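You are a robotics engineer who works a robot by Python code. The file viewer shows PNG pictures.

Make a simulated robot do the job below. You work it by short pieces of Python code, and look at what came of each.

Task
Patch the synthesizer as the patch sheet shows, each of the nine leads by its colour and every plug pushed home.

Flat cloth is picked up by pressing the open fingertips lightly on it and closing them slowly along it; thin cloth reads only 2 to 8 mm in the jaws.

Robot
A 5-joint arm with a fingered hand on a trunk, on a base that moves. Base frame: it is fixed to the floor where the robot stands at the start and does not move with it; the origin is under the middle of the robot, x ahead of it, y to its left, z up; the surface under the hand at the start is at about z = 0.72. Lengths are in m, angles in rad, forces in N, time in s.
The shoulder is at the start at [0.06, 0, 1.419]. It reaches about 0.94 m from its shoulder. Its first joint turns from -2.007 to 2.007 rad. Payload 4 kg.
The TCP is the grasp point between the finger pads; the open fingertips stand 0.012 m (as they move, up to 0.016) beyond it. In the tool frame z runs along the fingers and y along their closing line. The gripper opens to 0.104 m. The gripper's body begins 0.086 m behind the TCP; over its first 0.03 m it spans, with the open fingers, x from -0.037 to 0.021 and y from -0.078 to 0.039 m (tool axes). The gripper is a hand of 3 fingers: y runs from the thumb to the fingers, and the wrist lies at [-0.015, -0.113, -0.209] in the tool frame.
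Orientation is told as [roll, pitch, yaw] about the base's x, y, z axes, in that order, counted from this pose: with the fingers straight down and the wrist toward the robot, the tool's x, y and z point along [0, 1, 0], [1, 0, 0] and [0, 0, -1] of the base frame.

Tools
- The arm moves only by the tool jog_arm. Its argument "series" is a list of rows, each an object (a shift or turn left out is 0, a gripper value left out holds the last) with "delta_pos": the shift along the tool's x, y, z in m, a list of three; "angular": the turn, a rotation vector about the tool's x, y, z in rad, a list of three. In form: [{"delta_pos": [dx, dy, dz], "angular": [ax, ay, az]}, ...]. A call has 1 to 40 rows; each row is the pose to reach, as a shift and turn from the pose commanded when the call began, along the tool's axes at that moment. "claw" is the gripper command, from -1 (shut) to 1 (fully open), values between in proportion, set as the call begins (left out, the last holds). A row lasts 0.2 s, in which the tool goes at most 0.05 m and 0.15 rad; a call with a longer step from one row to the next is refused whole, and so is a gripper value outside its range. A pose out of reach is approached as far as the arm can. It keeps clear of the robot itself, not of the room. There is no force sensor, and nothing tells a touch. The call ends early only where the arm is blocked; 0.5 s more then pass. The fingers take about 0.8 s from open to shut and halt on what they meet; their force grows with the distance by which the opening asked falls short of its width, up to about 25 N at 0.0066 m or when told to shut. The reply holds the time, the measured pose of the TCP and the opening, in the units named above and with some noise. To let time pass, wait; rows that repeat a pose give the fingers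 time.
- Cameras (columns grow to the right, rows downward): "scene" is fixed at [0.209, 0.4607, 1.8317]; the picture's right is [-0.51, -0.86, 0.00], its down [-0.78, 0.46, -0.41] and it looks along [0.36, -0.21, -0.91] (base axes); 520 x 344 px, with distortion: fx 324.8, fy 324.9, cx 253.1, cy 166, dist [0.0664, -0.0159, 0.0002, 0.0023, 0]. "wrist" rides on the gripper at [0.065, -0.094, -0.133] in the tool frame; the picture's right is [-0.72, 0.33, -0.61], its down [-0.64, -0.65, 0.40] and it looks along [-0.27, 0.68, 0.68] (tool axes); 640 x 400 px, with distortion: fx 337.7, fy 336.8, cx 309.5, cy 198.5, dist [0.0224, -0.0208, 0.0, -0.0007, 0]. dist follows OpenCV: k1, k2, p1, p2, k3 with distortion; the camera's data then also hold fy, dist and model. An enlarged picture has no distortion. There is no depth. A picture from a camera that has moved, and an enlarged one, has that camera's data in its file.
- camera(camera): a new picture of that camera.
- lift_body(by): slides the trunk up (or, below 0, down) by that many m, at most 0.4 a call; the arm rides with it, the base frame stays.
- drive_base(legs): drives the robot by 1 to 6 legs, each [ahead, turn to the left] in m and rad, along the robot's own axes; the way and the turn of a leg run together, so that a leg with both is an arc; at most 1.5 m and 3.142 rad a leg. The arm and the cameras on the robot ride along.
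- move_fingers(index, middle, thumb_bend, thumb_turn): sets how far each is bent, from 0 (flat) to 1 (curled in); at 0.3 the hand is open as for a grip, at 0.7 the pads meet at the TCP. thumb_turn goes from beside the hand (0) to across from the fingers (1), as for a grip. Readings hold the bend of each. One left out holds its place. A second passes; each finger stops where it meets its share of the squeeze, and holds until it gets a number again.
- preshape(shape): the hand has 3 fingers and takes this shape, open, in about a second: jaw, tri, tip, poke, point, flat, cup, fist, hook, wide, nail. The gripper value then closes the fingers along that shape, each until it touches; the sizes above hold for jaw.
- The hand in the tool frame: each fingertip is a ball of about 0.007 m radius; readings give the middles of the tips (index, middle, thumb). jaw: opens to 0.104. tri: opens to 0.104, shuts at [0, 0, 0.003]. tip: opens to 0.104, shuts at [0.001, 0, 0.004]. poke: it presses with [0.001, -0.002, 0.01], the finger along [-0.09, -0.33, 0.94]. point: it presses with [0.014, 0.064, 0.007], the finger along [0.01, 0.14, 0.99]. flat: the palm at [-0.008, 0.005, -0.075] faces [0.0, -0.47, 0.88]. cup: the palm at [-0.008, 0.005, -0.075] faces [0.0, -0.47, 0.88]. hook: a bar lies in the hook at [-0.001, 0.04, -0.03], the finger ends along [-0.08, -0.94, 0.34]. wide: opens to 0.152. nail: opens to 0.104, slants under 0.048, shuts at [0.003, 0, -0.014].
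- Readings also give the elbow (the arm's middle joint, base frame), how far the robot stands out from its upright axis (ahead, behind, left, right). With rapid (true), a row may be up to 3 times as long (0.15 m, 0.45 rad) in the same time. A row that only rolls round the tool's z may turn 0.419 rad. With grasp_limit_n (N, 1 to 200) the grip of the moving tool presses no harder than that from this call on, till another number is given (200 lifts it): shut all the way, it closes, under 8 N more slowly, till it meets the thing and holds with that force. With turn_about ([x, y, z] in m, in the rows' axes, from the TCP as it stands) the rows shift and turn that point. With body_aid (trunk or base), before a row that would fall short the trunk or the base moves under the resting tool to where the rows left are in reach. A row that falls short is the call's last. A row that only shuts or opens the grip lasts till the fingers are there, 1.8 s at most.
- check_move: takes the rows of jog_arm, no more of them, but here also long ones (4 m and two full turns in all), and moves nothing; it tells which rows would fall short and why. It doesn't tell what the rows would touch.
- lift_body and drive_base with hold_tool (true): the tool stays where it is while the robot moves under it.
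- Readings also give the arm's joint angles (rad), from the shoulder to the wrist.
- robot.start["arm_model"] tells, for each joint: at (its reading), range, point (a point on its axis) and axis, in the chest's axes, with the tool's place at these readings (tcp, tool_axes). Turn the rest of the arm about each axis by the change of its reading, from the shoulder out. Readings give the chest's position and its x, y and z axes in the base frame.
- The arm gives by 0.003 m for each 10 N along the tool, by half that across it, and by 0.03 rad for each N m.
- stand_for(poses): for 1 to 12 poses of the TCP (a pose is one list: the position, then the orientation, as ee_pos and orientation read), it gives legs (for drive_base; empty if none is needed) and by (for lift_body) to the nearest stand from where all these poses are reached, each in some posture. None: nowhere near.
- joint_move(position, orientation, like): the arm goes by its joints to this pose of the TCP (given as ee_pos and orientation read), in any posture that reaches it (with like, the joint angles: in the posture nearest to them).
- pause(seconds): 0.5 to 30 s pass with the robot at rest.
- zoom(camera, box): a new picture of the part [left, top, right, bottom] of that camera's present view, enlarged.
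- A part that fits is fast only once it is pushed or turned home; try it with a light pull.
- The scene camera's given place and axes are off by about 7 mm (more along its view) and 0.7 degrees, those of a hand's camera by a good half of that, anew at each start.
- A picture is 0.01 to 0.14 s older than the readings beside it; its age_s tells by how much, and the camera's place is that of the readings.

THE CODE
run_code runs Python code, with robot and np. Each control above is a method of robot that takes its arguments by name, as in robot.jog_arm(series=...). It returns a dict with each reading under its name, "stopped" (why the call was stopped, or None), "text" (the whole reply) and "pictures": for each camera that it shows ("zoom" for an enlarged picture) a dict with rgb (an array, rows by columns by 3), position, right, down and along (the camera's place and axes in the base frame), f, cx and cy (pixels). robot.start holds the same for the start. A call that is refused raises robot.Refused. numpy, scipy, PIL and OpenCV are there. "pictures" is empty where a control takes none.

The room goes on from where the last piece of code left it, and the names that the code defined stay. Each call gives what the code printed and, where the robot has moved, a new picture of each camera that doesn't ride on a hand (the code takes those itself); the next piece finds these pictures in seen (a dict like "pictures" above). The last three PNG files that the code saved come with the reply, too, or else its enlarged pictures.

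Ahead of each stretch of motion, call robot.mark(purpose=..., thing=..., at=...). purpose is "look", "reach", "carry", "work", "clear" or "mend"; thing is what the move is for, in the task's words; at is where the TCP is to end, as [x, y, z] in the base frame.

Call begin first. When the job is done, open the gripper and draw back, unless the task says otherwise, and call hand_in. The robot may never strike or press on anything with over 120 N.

Request:
begin()

```text
The code runs in /workdir/runs/start0.
t: 0.0
ee_pos: [0.343, 0.0256, 0.9555]
orientation: [0.05, -0.493, -0.012]
opening: 0.1036
shape: jaw
bend: [0.3, 0.3, 0.3, 0.97]
fingertips: [[0.0057, 0.058, 0.0025], [-0.011, 0.0589, 0.0034], [-0.0006, -0.0593, 0.0018]]
joint angles: [-0.031, 1.686, 0.0, 2.327, 0.0, -2.011, 0.049]
elbow: [0.3949, 0.0101, 1.3432]
trunk travel left (down, up): [-0.932, 0.058]
robot x, y, heading: [0.001, -0.0015, 0.004]
stands out: [0.464, 0.286, 0.326, 0.326]
chest position: [-0.0004, -0.0003, 1.4184]
chest axes: [[1.0, 0.0, 0.0], [0.0, 1.0, -0.0001], [0.0, 0.0001, 1.0]]
at 0 s; pictures: scene
```

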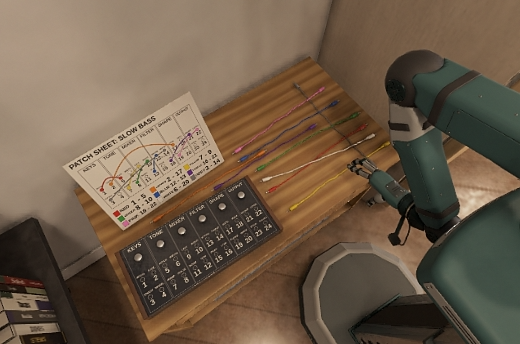

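```python
import pprint
from PIL import Image
s=robot.start
print({k:v for k,v in s.items() if k not in ('pictures',)})
print({k:v for k,v in s['pictures']['scene'].items() if k!='rgb'})
def save(p,name,sc=1):
    im=Image.fromarray(p['rgb'] if isinstance(p,dict) else p)
    if sc!=1: im=im.resize((int(im.width*sc),int(im.height*sc)),Image.LANCZOS)
    im.save(name)
z1=robot.zoom(camera='scene',box=[55,85,235,235])['pictures']['zoom']
z2=robot.zoom(camera='scene',box=[110,170,290,325])['pictures']['zoom']
z3=robot.zoom(camera='scene',box=[205,75,405,225])['pictures']['zoom']
save(z1,'z1.png');save(z2,'z2.png');save(z3,'z3.png')
print(z1['rgb'].shape,{k:v for k,v in z1.items() if k!='rgb'})
```

```text
{'stopped': None, 'text': 't: 0.0\nee_pos: [0.343, 0.0256, 0.9555]\norientation: [0.05, -0.493, -0.012]\nopening: 0.1036\nshape: jaw\nbend: [0.3, 0.3, 0.3, 0.97]\nfingertips: [[0.0057, 0.058, 0.0025], [-0.011, 0.0589, 0.0034], [-0.0006, -0.0593, 0.0018]]\njoint angles: [-0.031, 1.686, 0.0, 2.327, 0.0, -2.011, 0.049]\nelbow: [0.3949, 0.0101, 1.3432]\ntrunk travel left (down, up): [-0.932, 0.058]\nrobot x, y, heading: [0.001, -0.0015, 0.004]\nstands out: [0.464, 0.286, 0.326, 0.326]\nchest position: [-0.0004, -0.0003, 1.4184]\nchest axes: [[1.0, 0.0, 0.0], [0.0, 1.0, -0.0001], [0.0, 0.0001, 1.0]]', 't': 0.0, 'ee_pos': [0.343, 0.0256, 0.9555], 'orientation': [0.05, -0.493, -0.012], 'opening': 0.1036, 'shape': 'jaw', 'bend': [0.3, 0.3, 0.3, 0.97], 'fingertips': [[0.0057, 0.058, 0.0025], [-0.011, 0.0589, 0.0034], [-0.0006, -0.0593, 0.0018]], 'joint angles': [-0.031, 1.686, 0.0, 2.327, 0.0, -2.011, 0.049], 'elbow': [0.3949, 0.0101, 1.3432], 'trunk travel left (down, up)': [-0.932, 0.058], 'robot x, y, heading': [0.001, -0.0015, 0.004], 'stands out': [0.464, 0.286, 0.326, 0.326],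 'chest position': [-0.0004, -0.0003, 1.4184], 'chest axes': [[1.0, 0.0, 0.0], [0.0, 1.0, -0.0001], [0.0, 0.0001, 1.0]], 'arm_model': {'at': [-0.03159, 1.68634, 0.0, 2.3267, 0.0, -2.0101, 0.04817], 'range': [[-1.95477, 1.95477], [-0.31416, 2.70526], [0.0, 0.0], [0.03491, 2.56563], [0.0, 0.0], [-2.00713, 2.00713], [-3.00197, 3.00197]], 'point': [[0.06, -0.0001, -0.0999], [0.06, -0.0001, 0.0001], [0.161, 0.0031, -0.0117], [0.3926, 0.0104, -0.0762], [0.3298, 0.0084, -0.1778], [0.1454, 0.0026, -0.3331], [0.2089, 0.0046, -0.3624]], 'axis': [[0.0, 0.0001, -1.0], [-0.0316, 0.9995, 0.0001], [0.0, 0.0, 0.0], [-0.0316, 0.9995, 0.0001], [0.0, 0.0, 0.0], [-0.0316, 0.9995, 0.0001], [0.9076, 0.0287, -0.4188]], 'slides': [False, False, False, False, False, False, False], 'tcp': [0.3441, 0.0257, -0.463], 'tool_axes': [[-0.0114, 0.999, 0.0438], [0.8814, -0.0106, 0.4723], [0.4723, 0.044, -0.8803]]}}
{'position': array([0.209 , 0.4607, 1.8317]), 'right': array([-0.5086, -0.861 ,  0.    ]), 'down': array([-0.784 ,  0.4631, -0.4133]), 'along': array([ 0.3559, -0.2102, -0.9106]), 'f': 324.8, 'cx': 253.1, 'cy': 166.0, 'fy': 324.9, 'dist': array([ 0.0664, -0.0159,  0.0002,  0.0023,  0.    ]), 'model': 'radial', 'age_s': 0.121}
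(347, 520, 3) {'position': array([0.209 , 0.4607, 1.8317]), 'right': array([-0.5086, -0.861 ,  0.    ]), 'down': array([-0.784 ,  0.4631, -0.4133]), 'along': array([ 0.3559, -0.2102, -0.9106]), 'f': 753.4, 'cx': 506.7, 'cy': 187.0, 'age_s': 0.121}
at 0 s; pictures: z1.png, z2.png, z3.png
```

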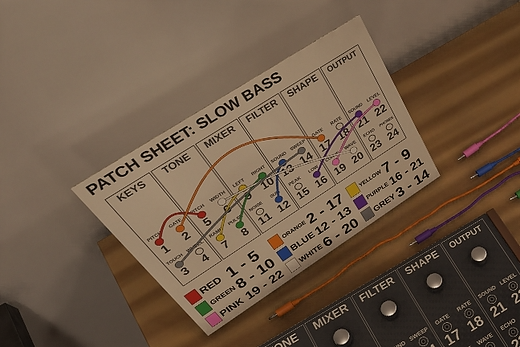

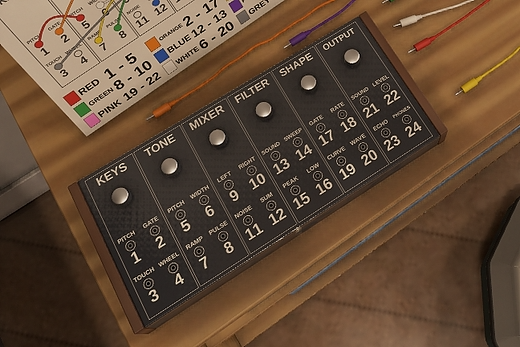

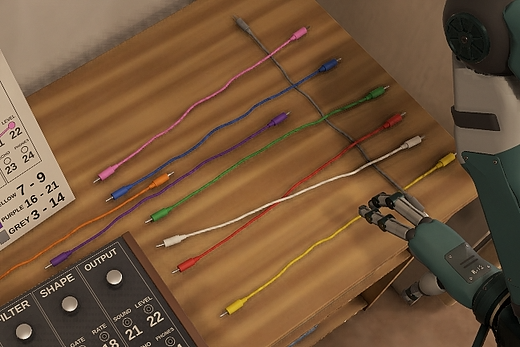

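```python
import cv2, time
def proj(p,P):
    P=np.atleast_2d(np.array(P,float))-p['position']
    x=P@p['right'];y=P@p['down'];z=P@p['along']
    x=x/z;y=y/z
    if 'dist' in p and p.get('dist') is not None:
        k1,k2,p1,p2,k3=p['dist'];r2=x*x+y*y
        rad=1+k1*r2+k2*r2*r2+k3*r2**3
        x,y=x*rad+2*p1*x*y+p2*(r2+2*x*x), y*rad+p1*(r2+2*y*y)+2*p2*x*y
    return np.stack([p['f']*x+p['cx'],p.get('fy',p['f'])*y+p['cy']],1)
def ray(p,uv):
    uv=np.atleast_2d(np.array(uv,float))
    if 'dist' in p and p.get('dist') is not None:
        K=np.array([[p['f'],0,p['cx']],[0,p.get('fy',p['f']),p['cy']],[0,0,1]])
        xy=cv2.undistortPoints(uv.reshape(-1,1,2),K,np.array(p['dist'])).reshape(-1,2)
    else:
        xy=np.stack([(uv[:,0]-p['cx'])/p['f'],(uv[:,1]-p['cy'])/p['f']],1)
    d=xy[:,:1]*p['right']+xy[:,1:]*p['down']+p['along']
    return d/np.linalg.norm(d,axis=1,keepdims=True)
def hit(p,uv,z):
    d=ray(p,uv); t=(z-p['position'][2])/d[:,2]
    return p['position']+d*t[:,None]
def ortho(pics,x0,x1,y0,y1,z,res):
    # top view: up = +x, left = +y
    xs=np.arange(x1,x0,-res); ys=np.arange(y1,y0,-res)
    X,Y=np.meshgrid(xs,ys,indexing='ij')
    P=np.stack([X.ravel(),Y.ravel(),np.full(X.size,z)],1)
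    out=np.zeros(X.shape+(3,),np.uint8); best=np.zeros(X.shape)
    for p in pics:
        uv=proj(p,P).astype(np.float32).reshape(X.shape+(2,))
        h,w=p['rgb'].shape[:2]
        m=np.minimum(np.minimum(uv[...,0],w-1-uv[...,0]),np.minimum(uv[...,1],h-1-uv[...,1]))
        m[((P-p['position'])@p['along']).reshape(X.shape)<=0]=-1
        im=cv2.remap(p['rgb'],uv[...,0],uv[...,1],cv2.INTER_CUBIC)
        k=m>best; out[k]=im[k]; best[k]=m[k]
    return out
def grid(im,x0,x1,y0,y1,res,step=0.05):
    im=im.copy()
    for x in np.arange(np.ceil(x0/step)*step,x1,step):
        r=int(round((x1-x)/res)); cv2.line(im,(0,r),(12,r),(255,255,255),1); cv2.putText(im,'%.2f'%x,(14,r+4),0,0.4,(255,255,255),1)
        for y in np.arange(np.ceil(y0/step)*step,y1,step):
            c=int(round((y1-y)/res)); cv2.drawMarker(im,(c,r),(0,255,255),cv2.MARKER_CROSS,5,1)
    for y in np.arange(np.ceil(y0/step)*step,y1,step):
        c=int(round((y1-y)/res)); cv2.line(im,(c,0),(c,12),(255,255,255),1); cv2.putText(im,'%.2f'%y,(c-16,24),0,0.4,(255,255,255),1)
    return im
def mosaic(l,t,r,b,w=87,h=58):
    ps=[]
    for x in np.arange(l,r-10,w-8):
        for y in np.arange(t,b-8,h-6):
            x=min(x,520-w);y=min(y,344-h)
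            ps.append(robot.zoom(camera='scene',box=[int(x),int(y),int(x+w),int(y+h)])['pictures']['zoom'])
    return ps
t0=time.time()
M0=mosaic(100,60,410,330)
print(len(M0),time.time()-t0, M0[0]['f'])
im=ortho(M0,0.2,0.85,-0.3,0.7,0.72,0.0006)
save(grid(im,0.2,0.85,-0.3,0.7,0.0006),'o0.png')
z=robot.zoom(camera='scene',box=[105,150,225,230])['pictures']['zoom'];save(z,'z1.png',2)
```

```text
24 15.208979606628418 1950.9
at 0 s; pictures: o0.png, z1.png
```

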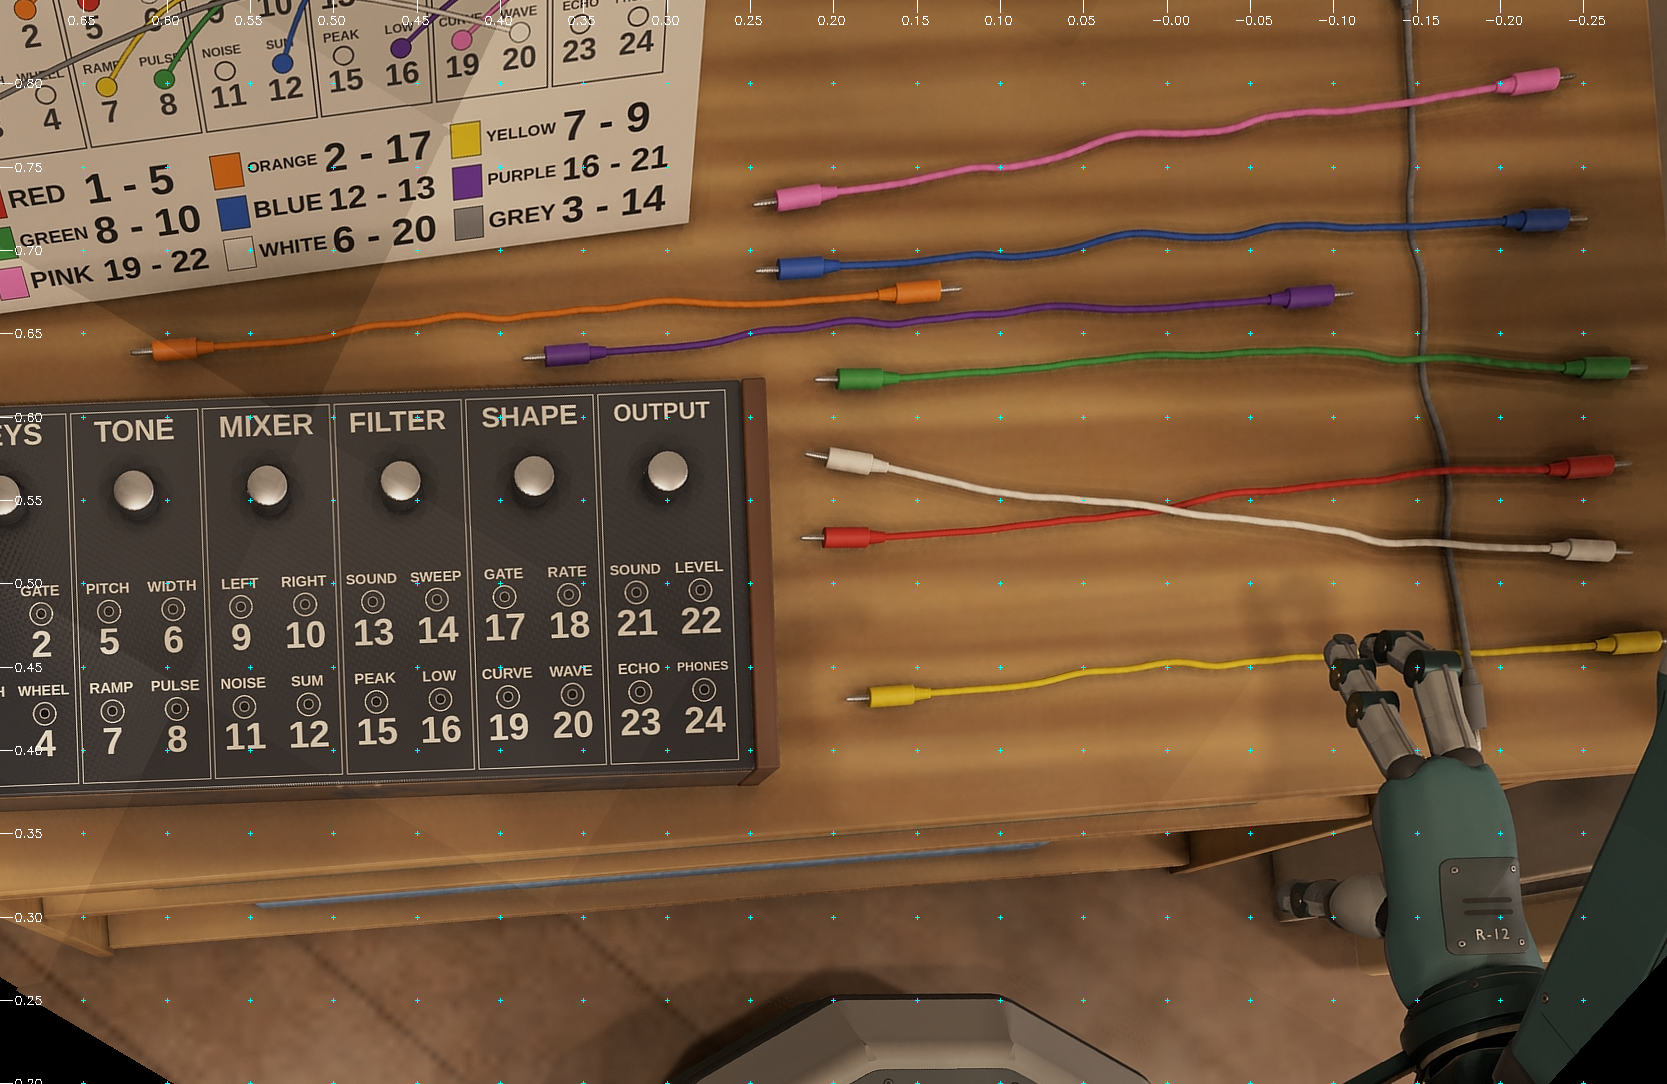

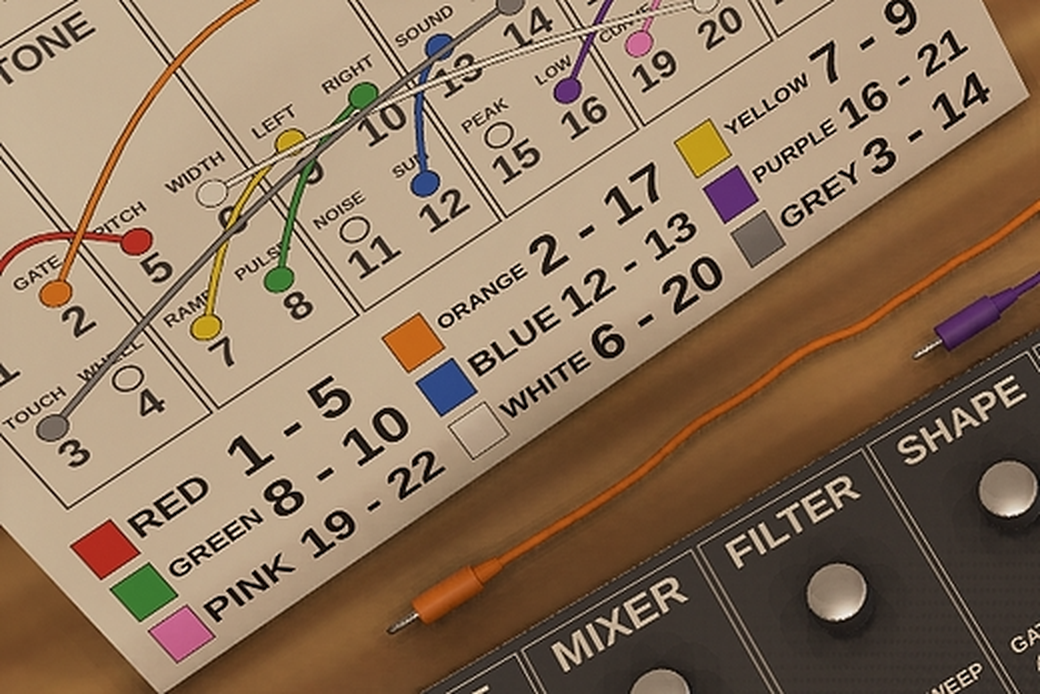

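```python
w0=robot.camera(camera='wrist')['pictures']['wrist']
print({k:v for k,v in w0.items() if k!='rgb'})
save(w0,'w.png',2)
z=robot.zoom(camera='scene',box=[335,145,422,203])['pictures']['zoom'];save(z,'z1.png',2)
z=robot.zoom(camera='scene',box=[215,170,302,228])['pictures']['zoom'];save(z,'z2.png',2)
```

```text
{'position': array([0.1969, 0.0848, 1.0307]), 'right': array([ 0.0062, -0.7496,  0.6618]), 'down': array([-0.3789, -0.6142, -0.6923]), 'along': array([ 0.9254, -0.2465, -0.2879]), 'f': 337.7, 'cx': 309.5, 'cy': 198.5, 'fy': 336.8, 'dist': array([ 0.0224, -0.0208,  0.    , -0.0007,  0.    ]), 'model': 'radial', 'age_s': 0.032}
at 0 s; pictures: w.png, z1.png, z2.png
```

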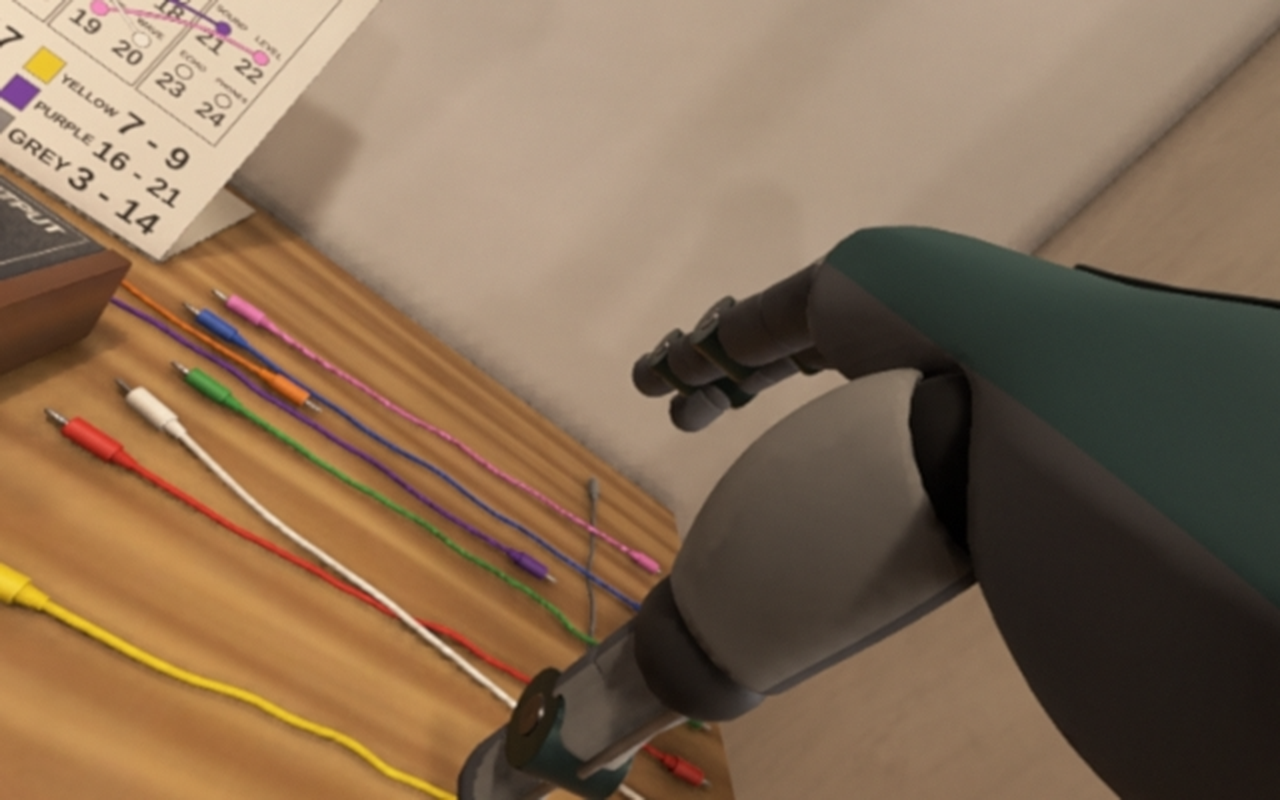

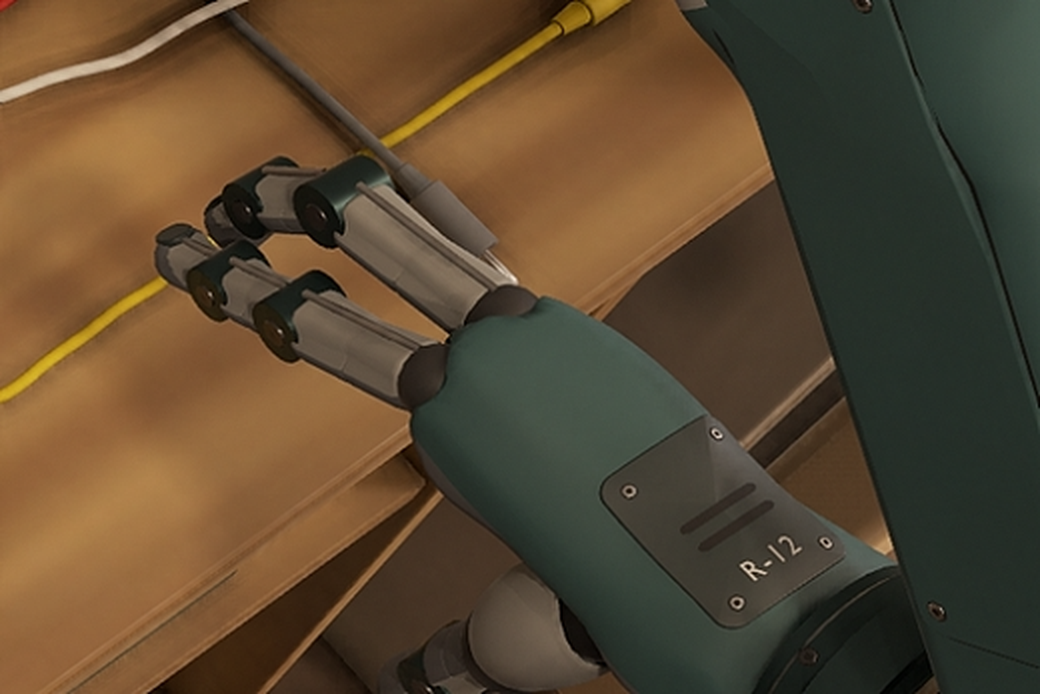

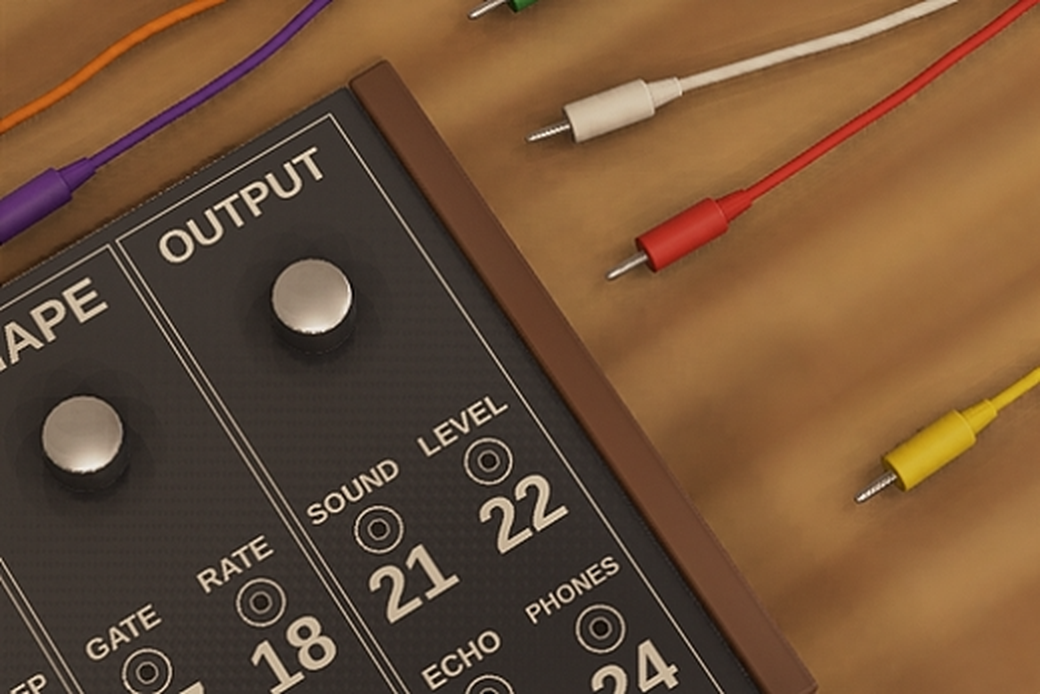

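```python
im=ortho(M0,0.33,0.68,0.2,0.8,0.72,0.0004)
save(grid(im,0.33,0.68,0.2,0.8,0.0004),'o0.png')
wz0=robot.zoom(camera='wrist',box=[0,80,192,200])['pictures']['zoom'];save(wz0,'z1.png',2)
wz1=robot.zoom(camera='wrist',box=[0,130,192,320])['pictures']['zoom'];save(wz1,'z2.png',2)
print(wz0['rgb'].shape,wz1['rgb'].shape,wz1['f'])
```

```text
(397, 640, 3) (397, 640, 3) 705.9
at 0 s; pictures: o0.png, z1.png, z2.png
```

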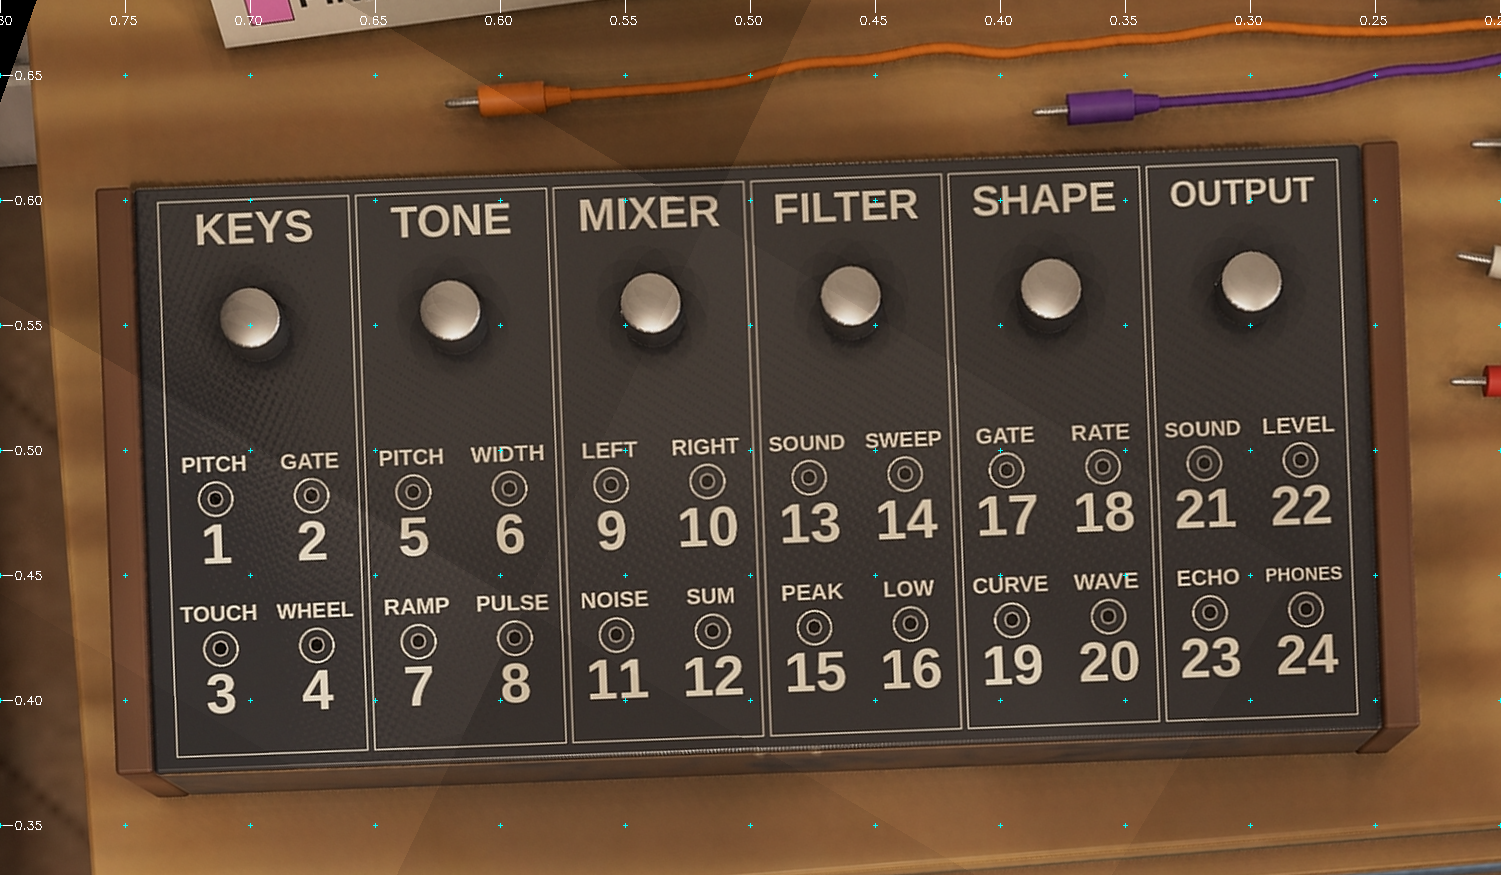

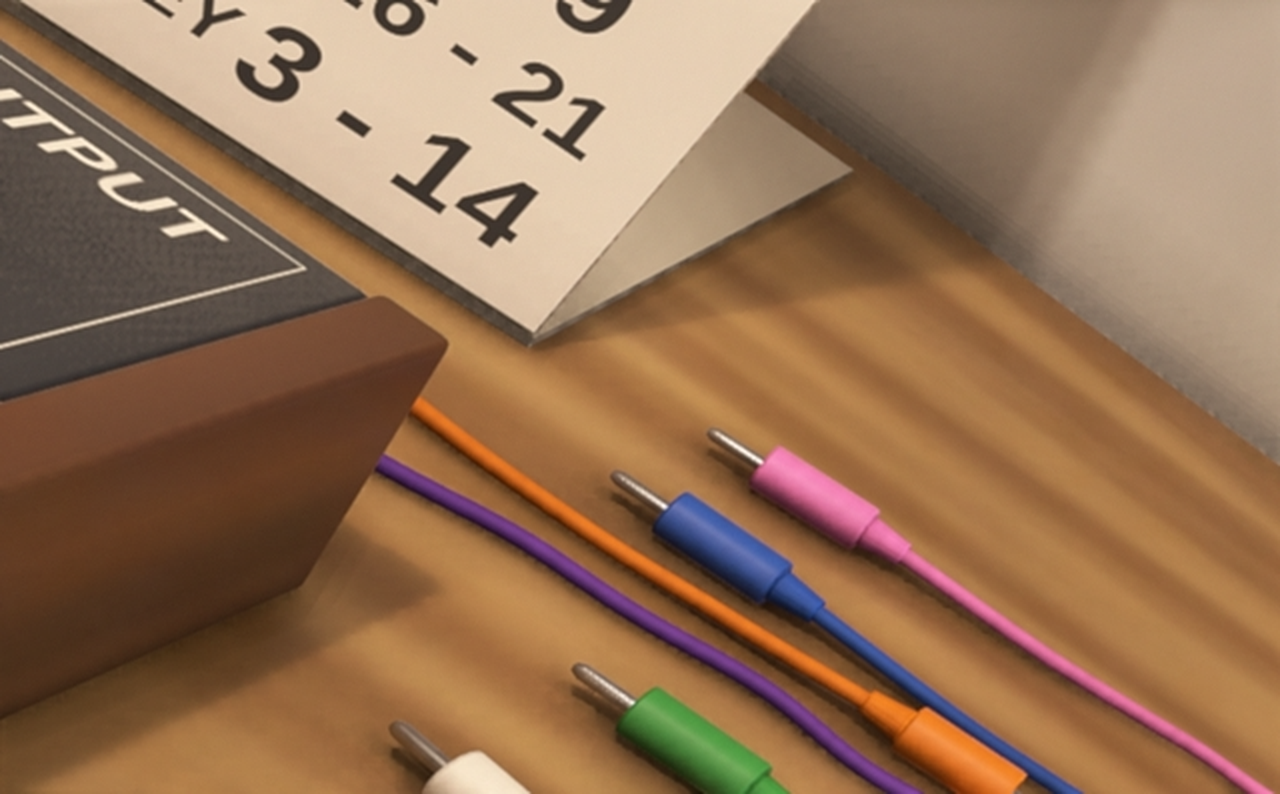

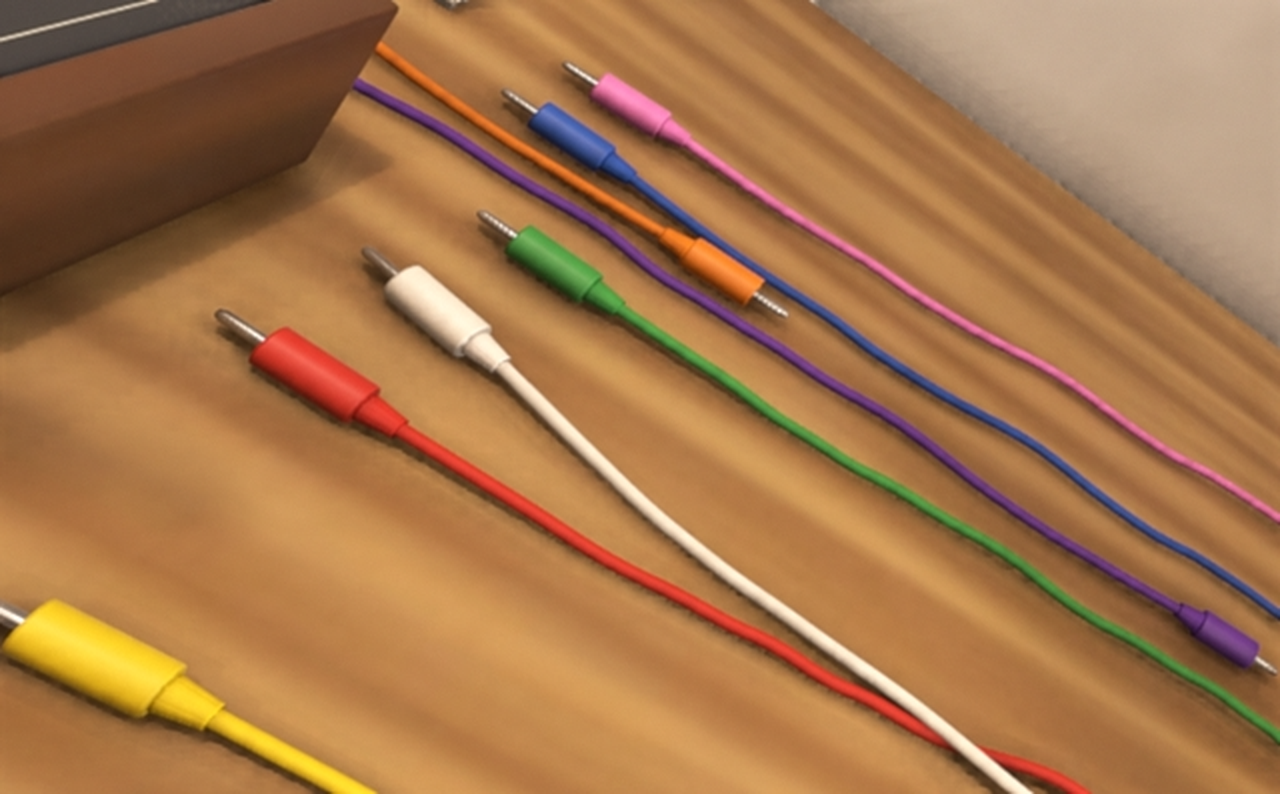

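```python
SC=robot.start['pictures']['scene']
def tri(obs):
    A=np.zeros((3,3));b=np.zeros(3)
    for o,d in obs:
        d=d/np.linalg.norm(d);M=np.eye(3)-np.outer(d,d);A+=M;b+=M@o
    P=np.linalg.solve(A,b)
    return P,[np.linalg.norm(np.cross(P-o,d/np.linalg.norm(d))) for o,d in obs]
def oray(c,r,x1,y1,res,z=0.72):
    P=np.array([x1-r*res,y1-c*res,z]); return (SC['position'],P-SC['position'])
def wray(p,u,v,sc=2): return (p['position'],ray(p,[(u+.5)/sc-.5,(v+.5)/sc-.5])[0])
for n,(c,r),(p,u,v) in [('pink',(753,205),(wz1,563,64)),('blue',(754,271),(wz1,502,91)),('green',(815,380),(wz1,477,212)),('white',(805,454),(wz1,362,250)),('red',(801,538),(wz1,215,313)),('orangeR',(963,289),(wz1,788,316)),('purpleR',(1354,294),(wz1,1277,672))]:
    print(n,tri([oray(c,r,0.85,0.7,0.0006),wray(p,u,v)]))
print('panel line corner',tri([oray(1337,159,0.68,0.8,0.0004),wray(wz0,305,268)]))
print('cheek corner',tri([oray(1398,142,0.68,0.8,0.0004),wray(wz0,447,342)]))
print('sheet corner',tri([oray(689,223,0.85,0.7,0.0006),wray(wz0,532,333)]))
print(hit(wz0,[300/2,587/2],0.72))

from scipy.spatial.transform import Rotation as Rot
from scipy.optimize import least_squares
AM=robot.start['arm_model']
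R0=np.array([[0,1,0],[1,0,0],[0,0,-1.]]).T
def ori2R(o): return Rot.from_euler('xyz',o).as_matrix()@R0
def R2ori(R): return Rot.from_matrix(R@R0.T).as_euler('xyz')
print(ori2R(robot.start['orientation']).T, AM['tool_axes'])
JI=[0,1,3,5,6]
def fk(q5,pts=False):
    T=np.eye(4); P=[]
    for k,j in enumerate(JI):
        a=np.array(AM['axis'][j]);a=a/np.linalg.norm(a);p=np.array(AM['point'][j])
        P.append(T[:3,:3]@p+T[:3,3])
        R=Rot.from_rotvec(a*(q5[k]-AM['at'][j])).as_matrix()
        S=np.eye(4);S[:3,:3]=R;S[:3,3]=p-R@p
        T=T@S
    pos=T[:3,:3]@np.array(AM['tcp'])+T[:3,3]; R=T[:3,:3]@np.array(AM['tool_axes']).T
    return (pos,R,P) if pts else (pos,R)
print(fk([0,0,0,0,0],True))
Rt=np.array(AM['tool_axes']).T
print(Rt.T@np.array(AM['axis'][6]),Rt.T@(np.array(AM['point'][5])-AM['tcp']),Rt.T@(np.array(AM['point'][6])-AM['tcp']))
print([m for m in dir(robot) if not m.startswith('_')])
```

```text
pink (array([0.72789264, 0.24740723, 0.71902697]), [np.float64(0.0006921715642693725), np.float64(0.000692171564269224)])
blue (array([0.68827054, 0.24684618, 0.71893493]), [np.float64(0.0006376623110298546), np.float64(0.0006376623110296846)])
green (array([0.62176188, 0.21124857, 0.72027287]), [np.float64(0.0002156758161814385), np.float64(0.00021567581618141867)])
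white (array([0.57732013, 0.2173389 , 0.72006198]), [np.float64(0.000389495865072969), np.float64(0.00038949586507308544)])
red (array([0.5266649 , 0.21995583, 0.72045063]), [np.float64(0.000577515455416426), np.float64(0.0005775154554163889)])
orangeR (array([0.67701739, 0.12179945, 0.71919174]), [np.float64(0.0001576617827058576), np.float64(0.0001576617827058022)])
purpleR (array([ 0.67495168, -0.11485603,  0.71690544]), [np.float64(0.0007694990288221802), np.float64(0.0007694990288221546)])
panel line corner (array([0.59613193, 0.27485516, 0.77559342]), [np.float64(0.0001505816731252511), np.float64(0.00015058167312540077)])
cheek corner (array([0.60202346, 0.25209639, 0.77663693]), [np.float64(0.00011161043811440986), np.float64(0.000111610438114458)])
sheet corner (array([0.71677712, 0.28612598, 0.71941475]), [np.float64(0.0004576862337269638), np.float64(0.00045768623372703947)])
[[0.59514685 0.24896228 0.72      ]]
[[-0.01166726  0.99896219  0.0440275 ]
 [ 0.88085359 -0.01057075  0.47327076]
 [ 0.473245    0.04430356 -0.8798161 ]] [[-0.0114, 0.999, 0.0438], [0.8814, -0.0106, 0.4723], [0.4723, 0.044, -0.8803]]
(array([0.09528785, 0.01489104, 0.92949443]), array([[ 5.25431854e-06, -7.98627583e-01,  6.01786629e-01],
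       [ 1.00002469e+00, -1.72409446e-05, -8.24879927e-05],
       [ 1.17663925e-04,  6.01863435e-01,  7.98613941e-01]]), [array([ 0.06  , -0.0001, -0.0999]), array([ 6.00003158e-02, -1.00004989e-04,  9.99999995e-05]), array([ 9.74291605e-02, -1.56424369e-04,  3.39443157e-01]), array([ 6.00413073e-02, -2.02747243e-04,  6.94081616e-01]), array([ 6.00398255e-02, -2.20277012e-04,  7.64044032e-01])])
[-1.8780000e-05  6.0185518e-01  7.9859192e-01] [-0.0151221  -0.11353755 -0.20921338] [-0.01513134 -0.07142824 -0.15334154]
['Refused', 'start']
at 0 s; pictures: none, as the robot has not moved
```

```python
z=robot.zoom(camera='scene',box=[300,20,520,200])['pictures']['zoom'];save(z,'z1.png',2)
z=robot.zoom(camera='scene',box=[130,190,400,344])['pictures']['zoom'];save(z,'z2.png',2)
im=ortho([SC],-0.6,1.3,-1.3,1.4,0.0,0.002)
save(grid(im,-0.6,1.3,-1.3,1.4,0.002,0.2),'o0.png')
rs=[robot.camera(camera='wrist') for i in range(6)]
print(rs[0].keys())
print(rs[0]['text'])
print(np.array([r['pictures']['wrist']['position'] for r in rs]))
print(np.array([r['pictures']['wrist']['along'] for r in rs]))
```

```text
dict_keys(['stopped', 'text', 'taken', 'pictures'])
taken
[[0.1969 0.0848 1.0307]
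 [0.1969 0.0848 1.0307]
 [0.1969 0.0848 1.0307]
 [0.1969 0.0848 1.0307]
 [0.1969 0.0848 1.0307]
 [0.1969 0.0848 1.0307]]
[[ 0.9254 -0.2465 -0.2879]
 [ 0.9254 -0.2465 -0.2879]
 [ 0.9254 -0.2465 -0.2879]
 [ 0.9254 -0.2465 -0.2879]
 [ 0.9254 -0.2465 -0.2879]
 [ 0.9254 -0.2465 -0.2879]]
at 0 s; pictures: z1.png, z2.png, o0.png
```

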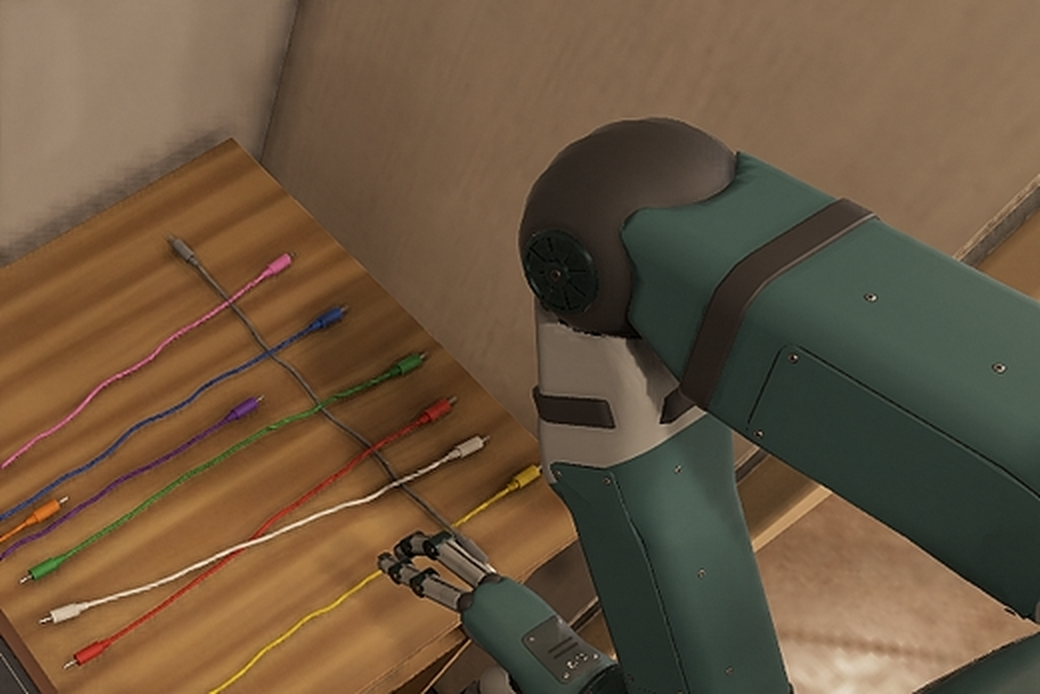

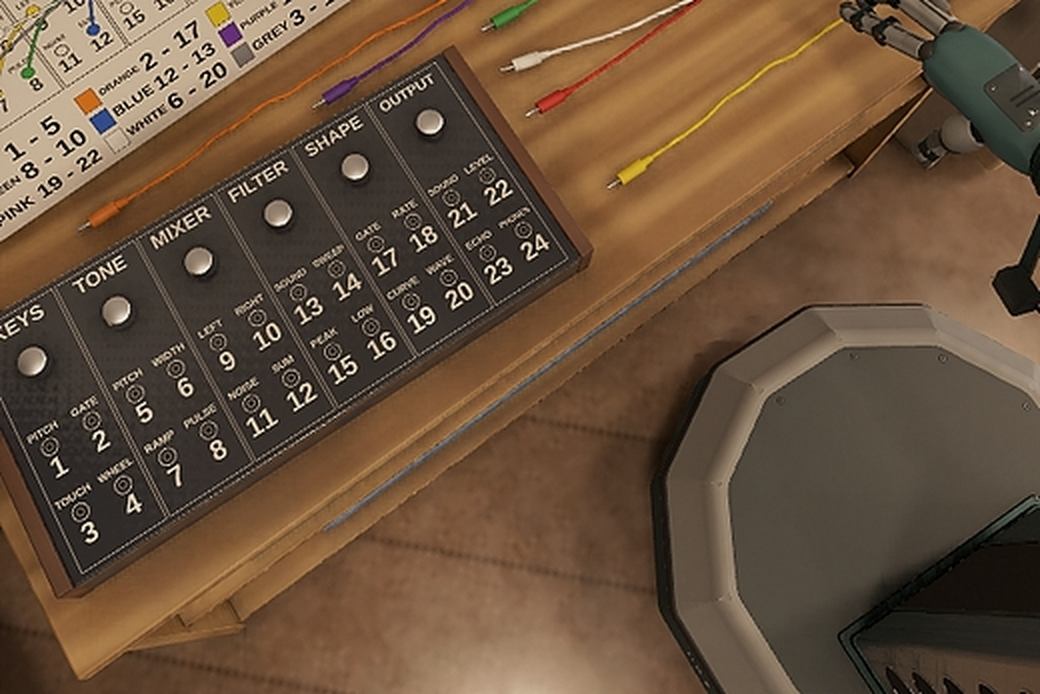

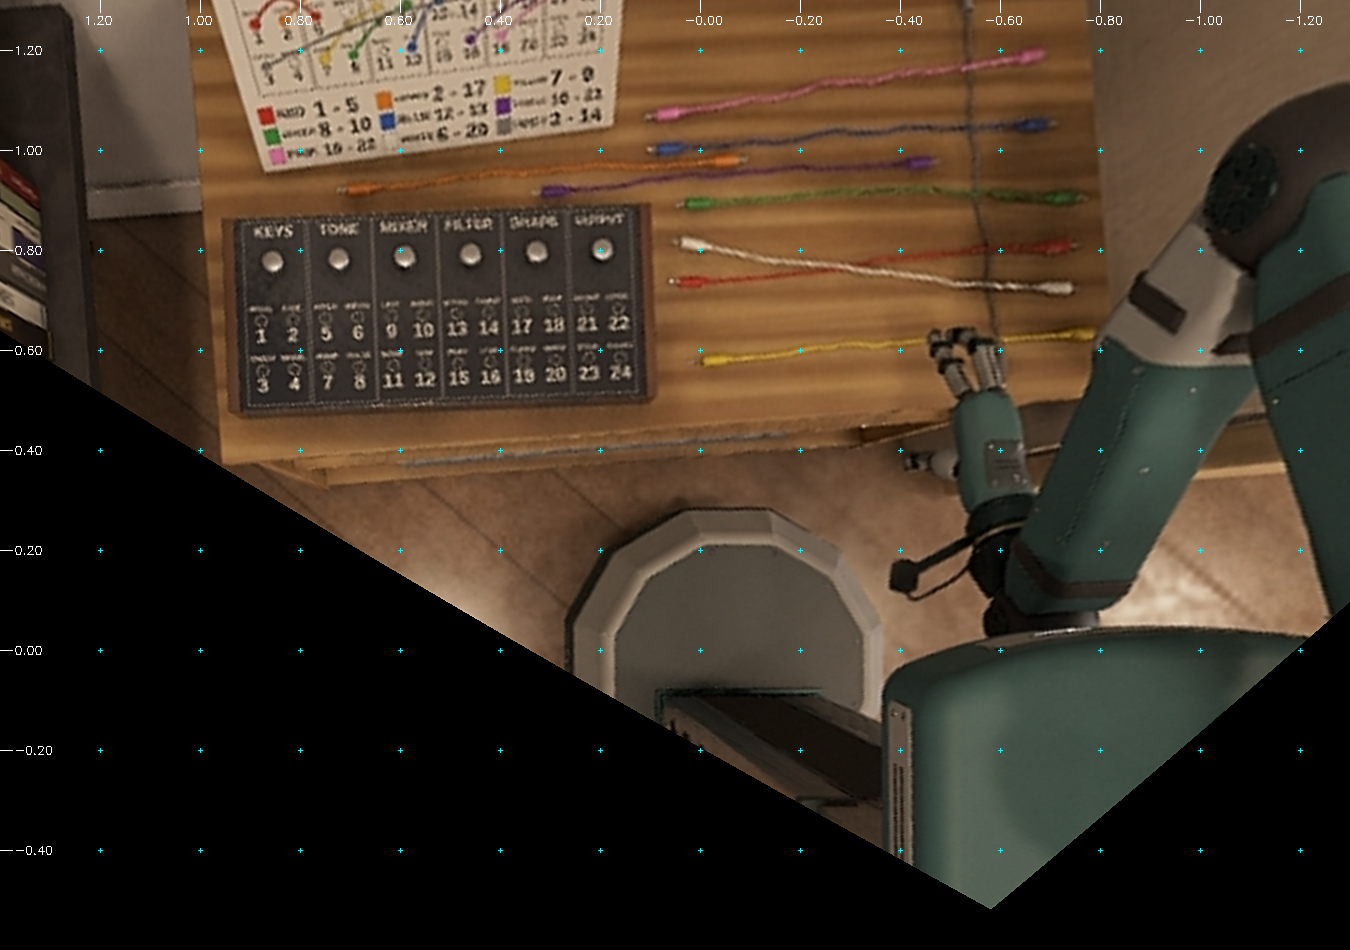

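```python
robot.mark(purpose='reach',thing='red lead, first plug',at=[0.527,0.193,0.725])
r=robot.preshape(shape='tip')
print(r['text'])
w=robot.camera(camera='wrist')['pictures']['wrist'];save(w,'w.png',2)
z=robot.zoom(camera='scene',box=[335,145,422,203])['pictures']['zoom'];save(z,'z1.png',2)
```

```text
t: 0.9
ee_pos: [0.343, 0.0256, 0.9555]
orientation: [0.05, -0.493, -0.012]
opening: 0.1029
shape: tip
bend: [0.31, 0.9, 0.3, 0.97]
fingertips: [[0.0014, 0.0589, 0.0031], [-0.0086, -0.0037, -0.0411], [-0.0006, -0.0593, 0.0018]]
joint angles: [-0.031, 1.686, 0.0, 2.327, 0.0, -2.011, 0.049]
elbow: [0.3932, 0.01, 1.3425]
trunk travel left (down, up): [-0.932, 0.058]
robot x, y, heading: [0.001, -0.0015, 0.004]
stands out: [0.464, 0.286, 0.326, 0.326]
chest position: [-0.0004, -0.0003, 1.4184]
chest axes: [[1.0, 0.0, 0.0], [0.0, 1.0, -0.0001], [0.0, 0.0001, 1.0]]
at 1 s; pictures: scene, w.png, z1.png
```

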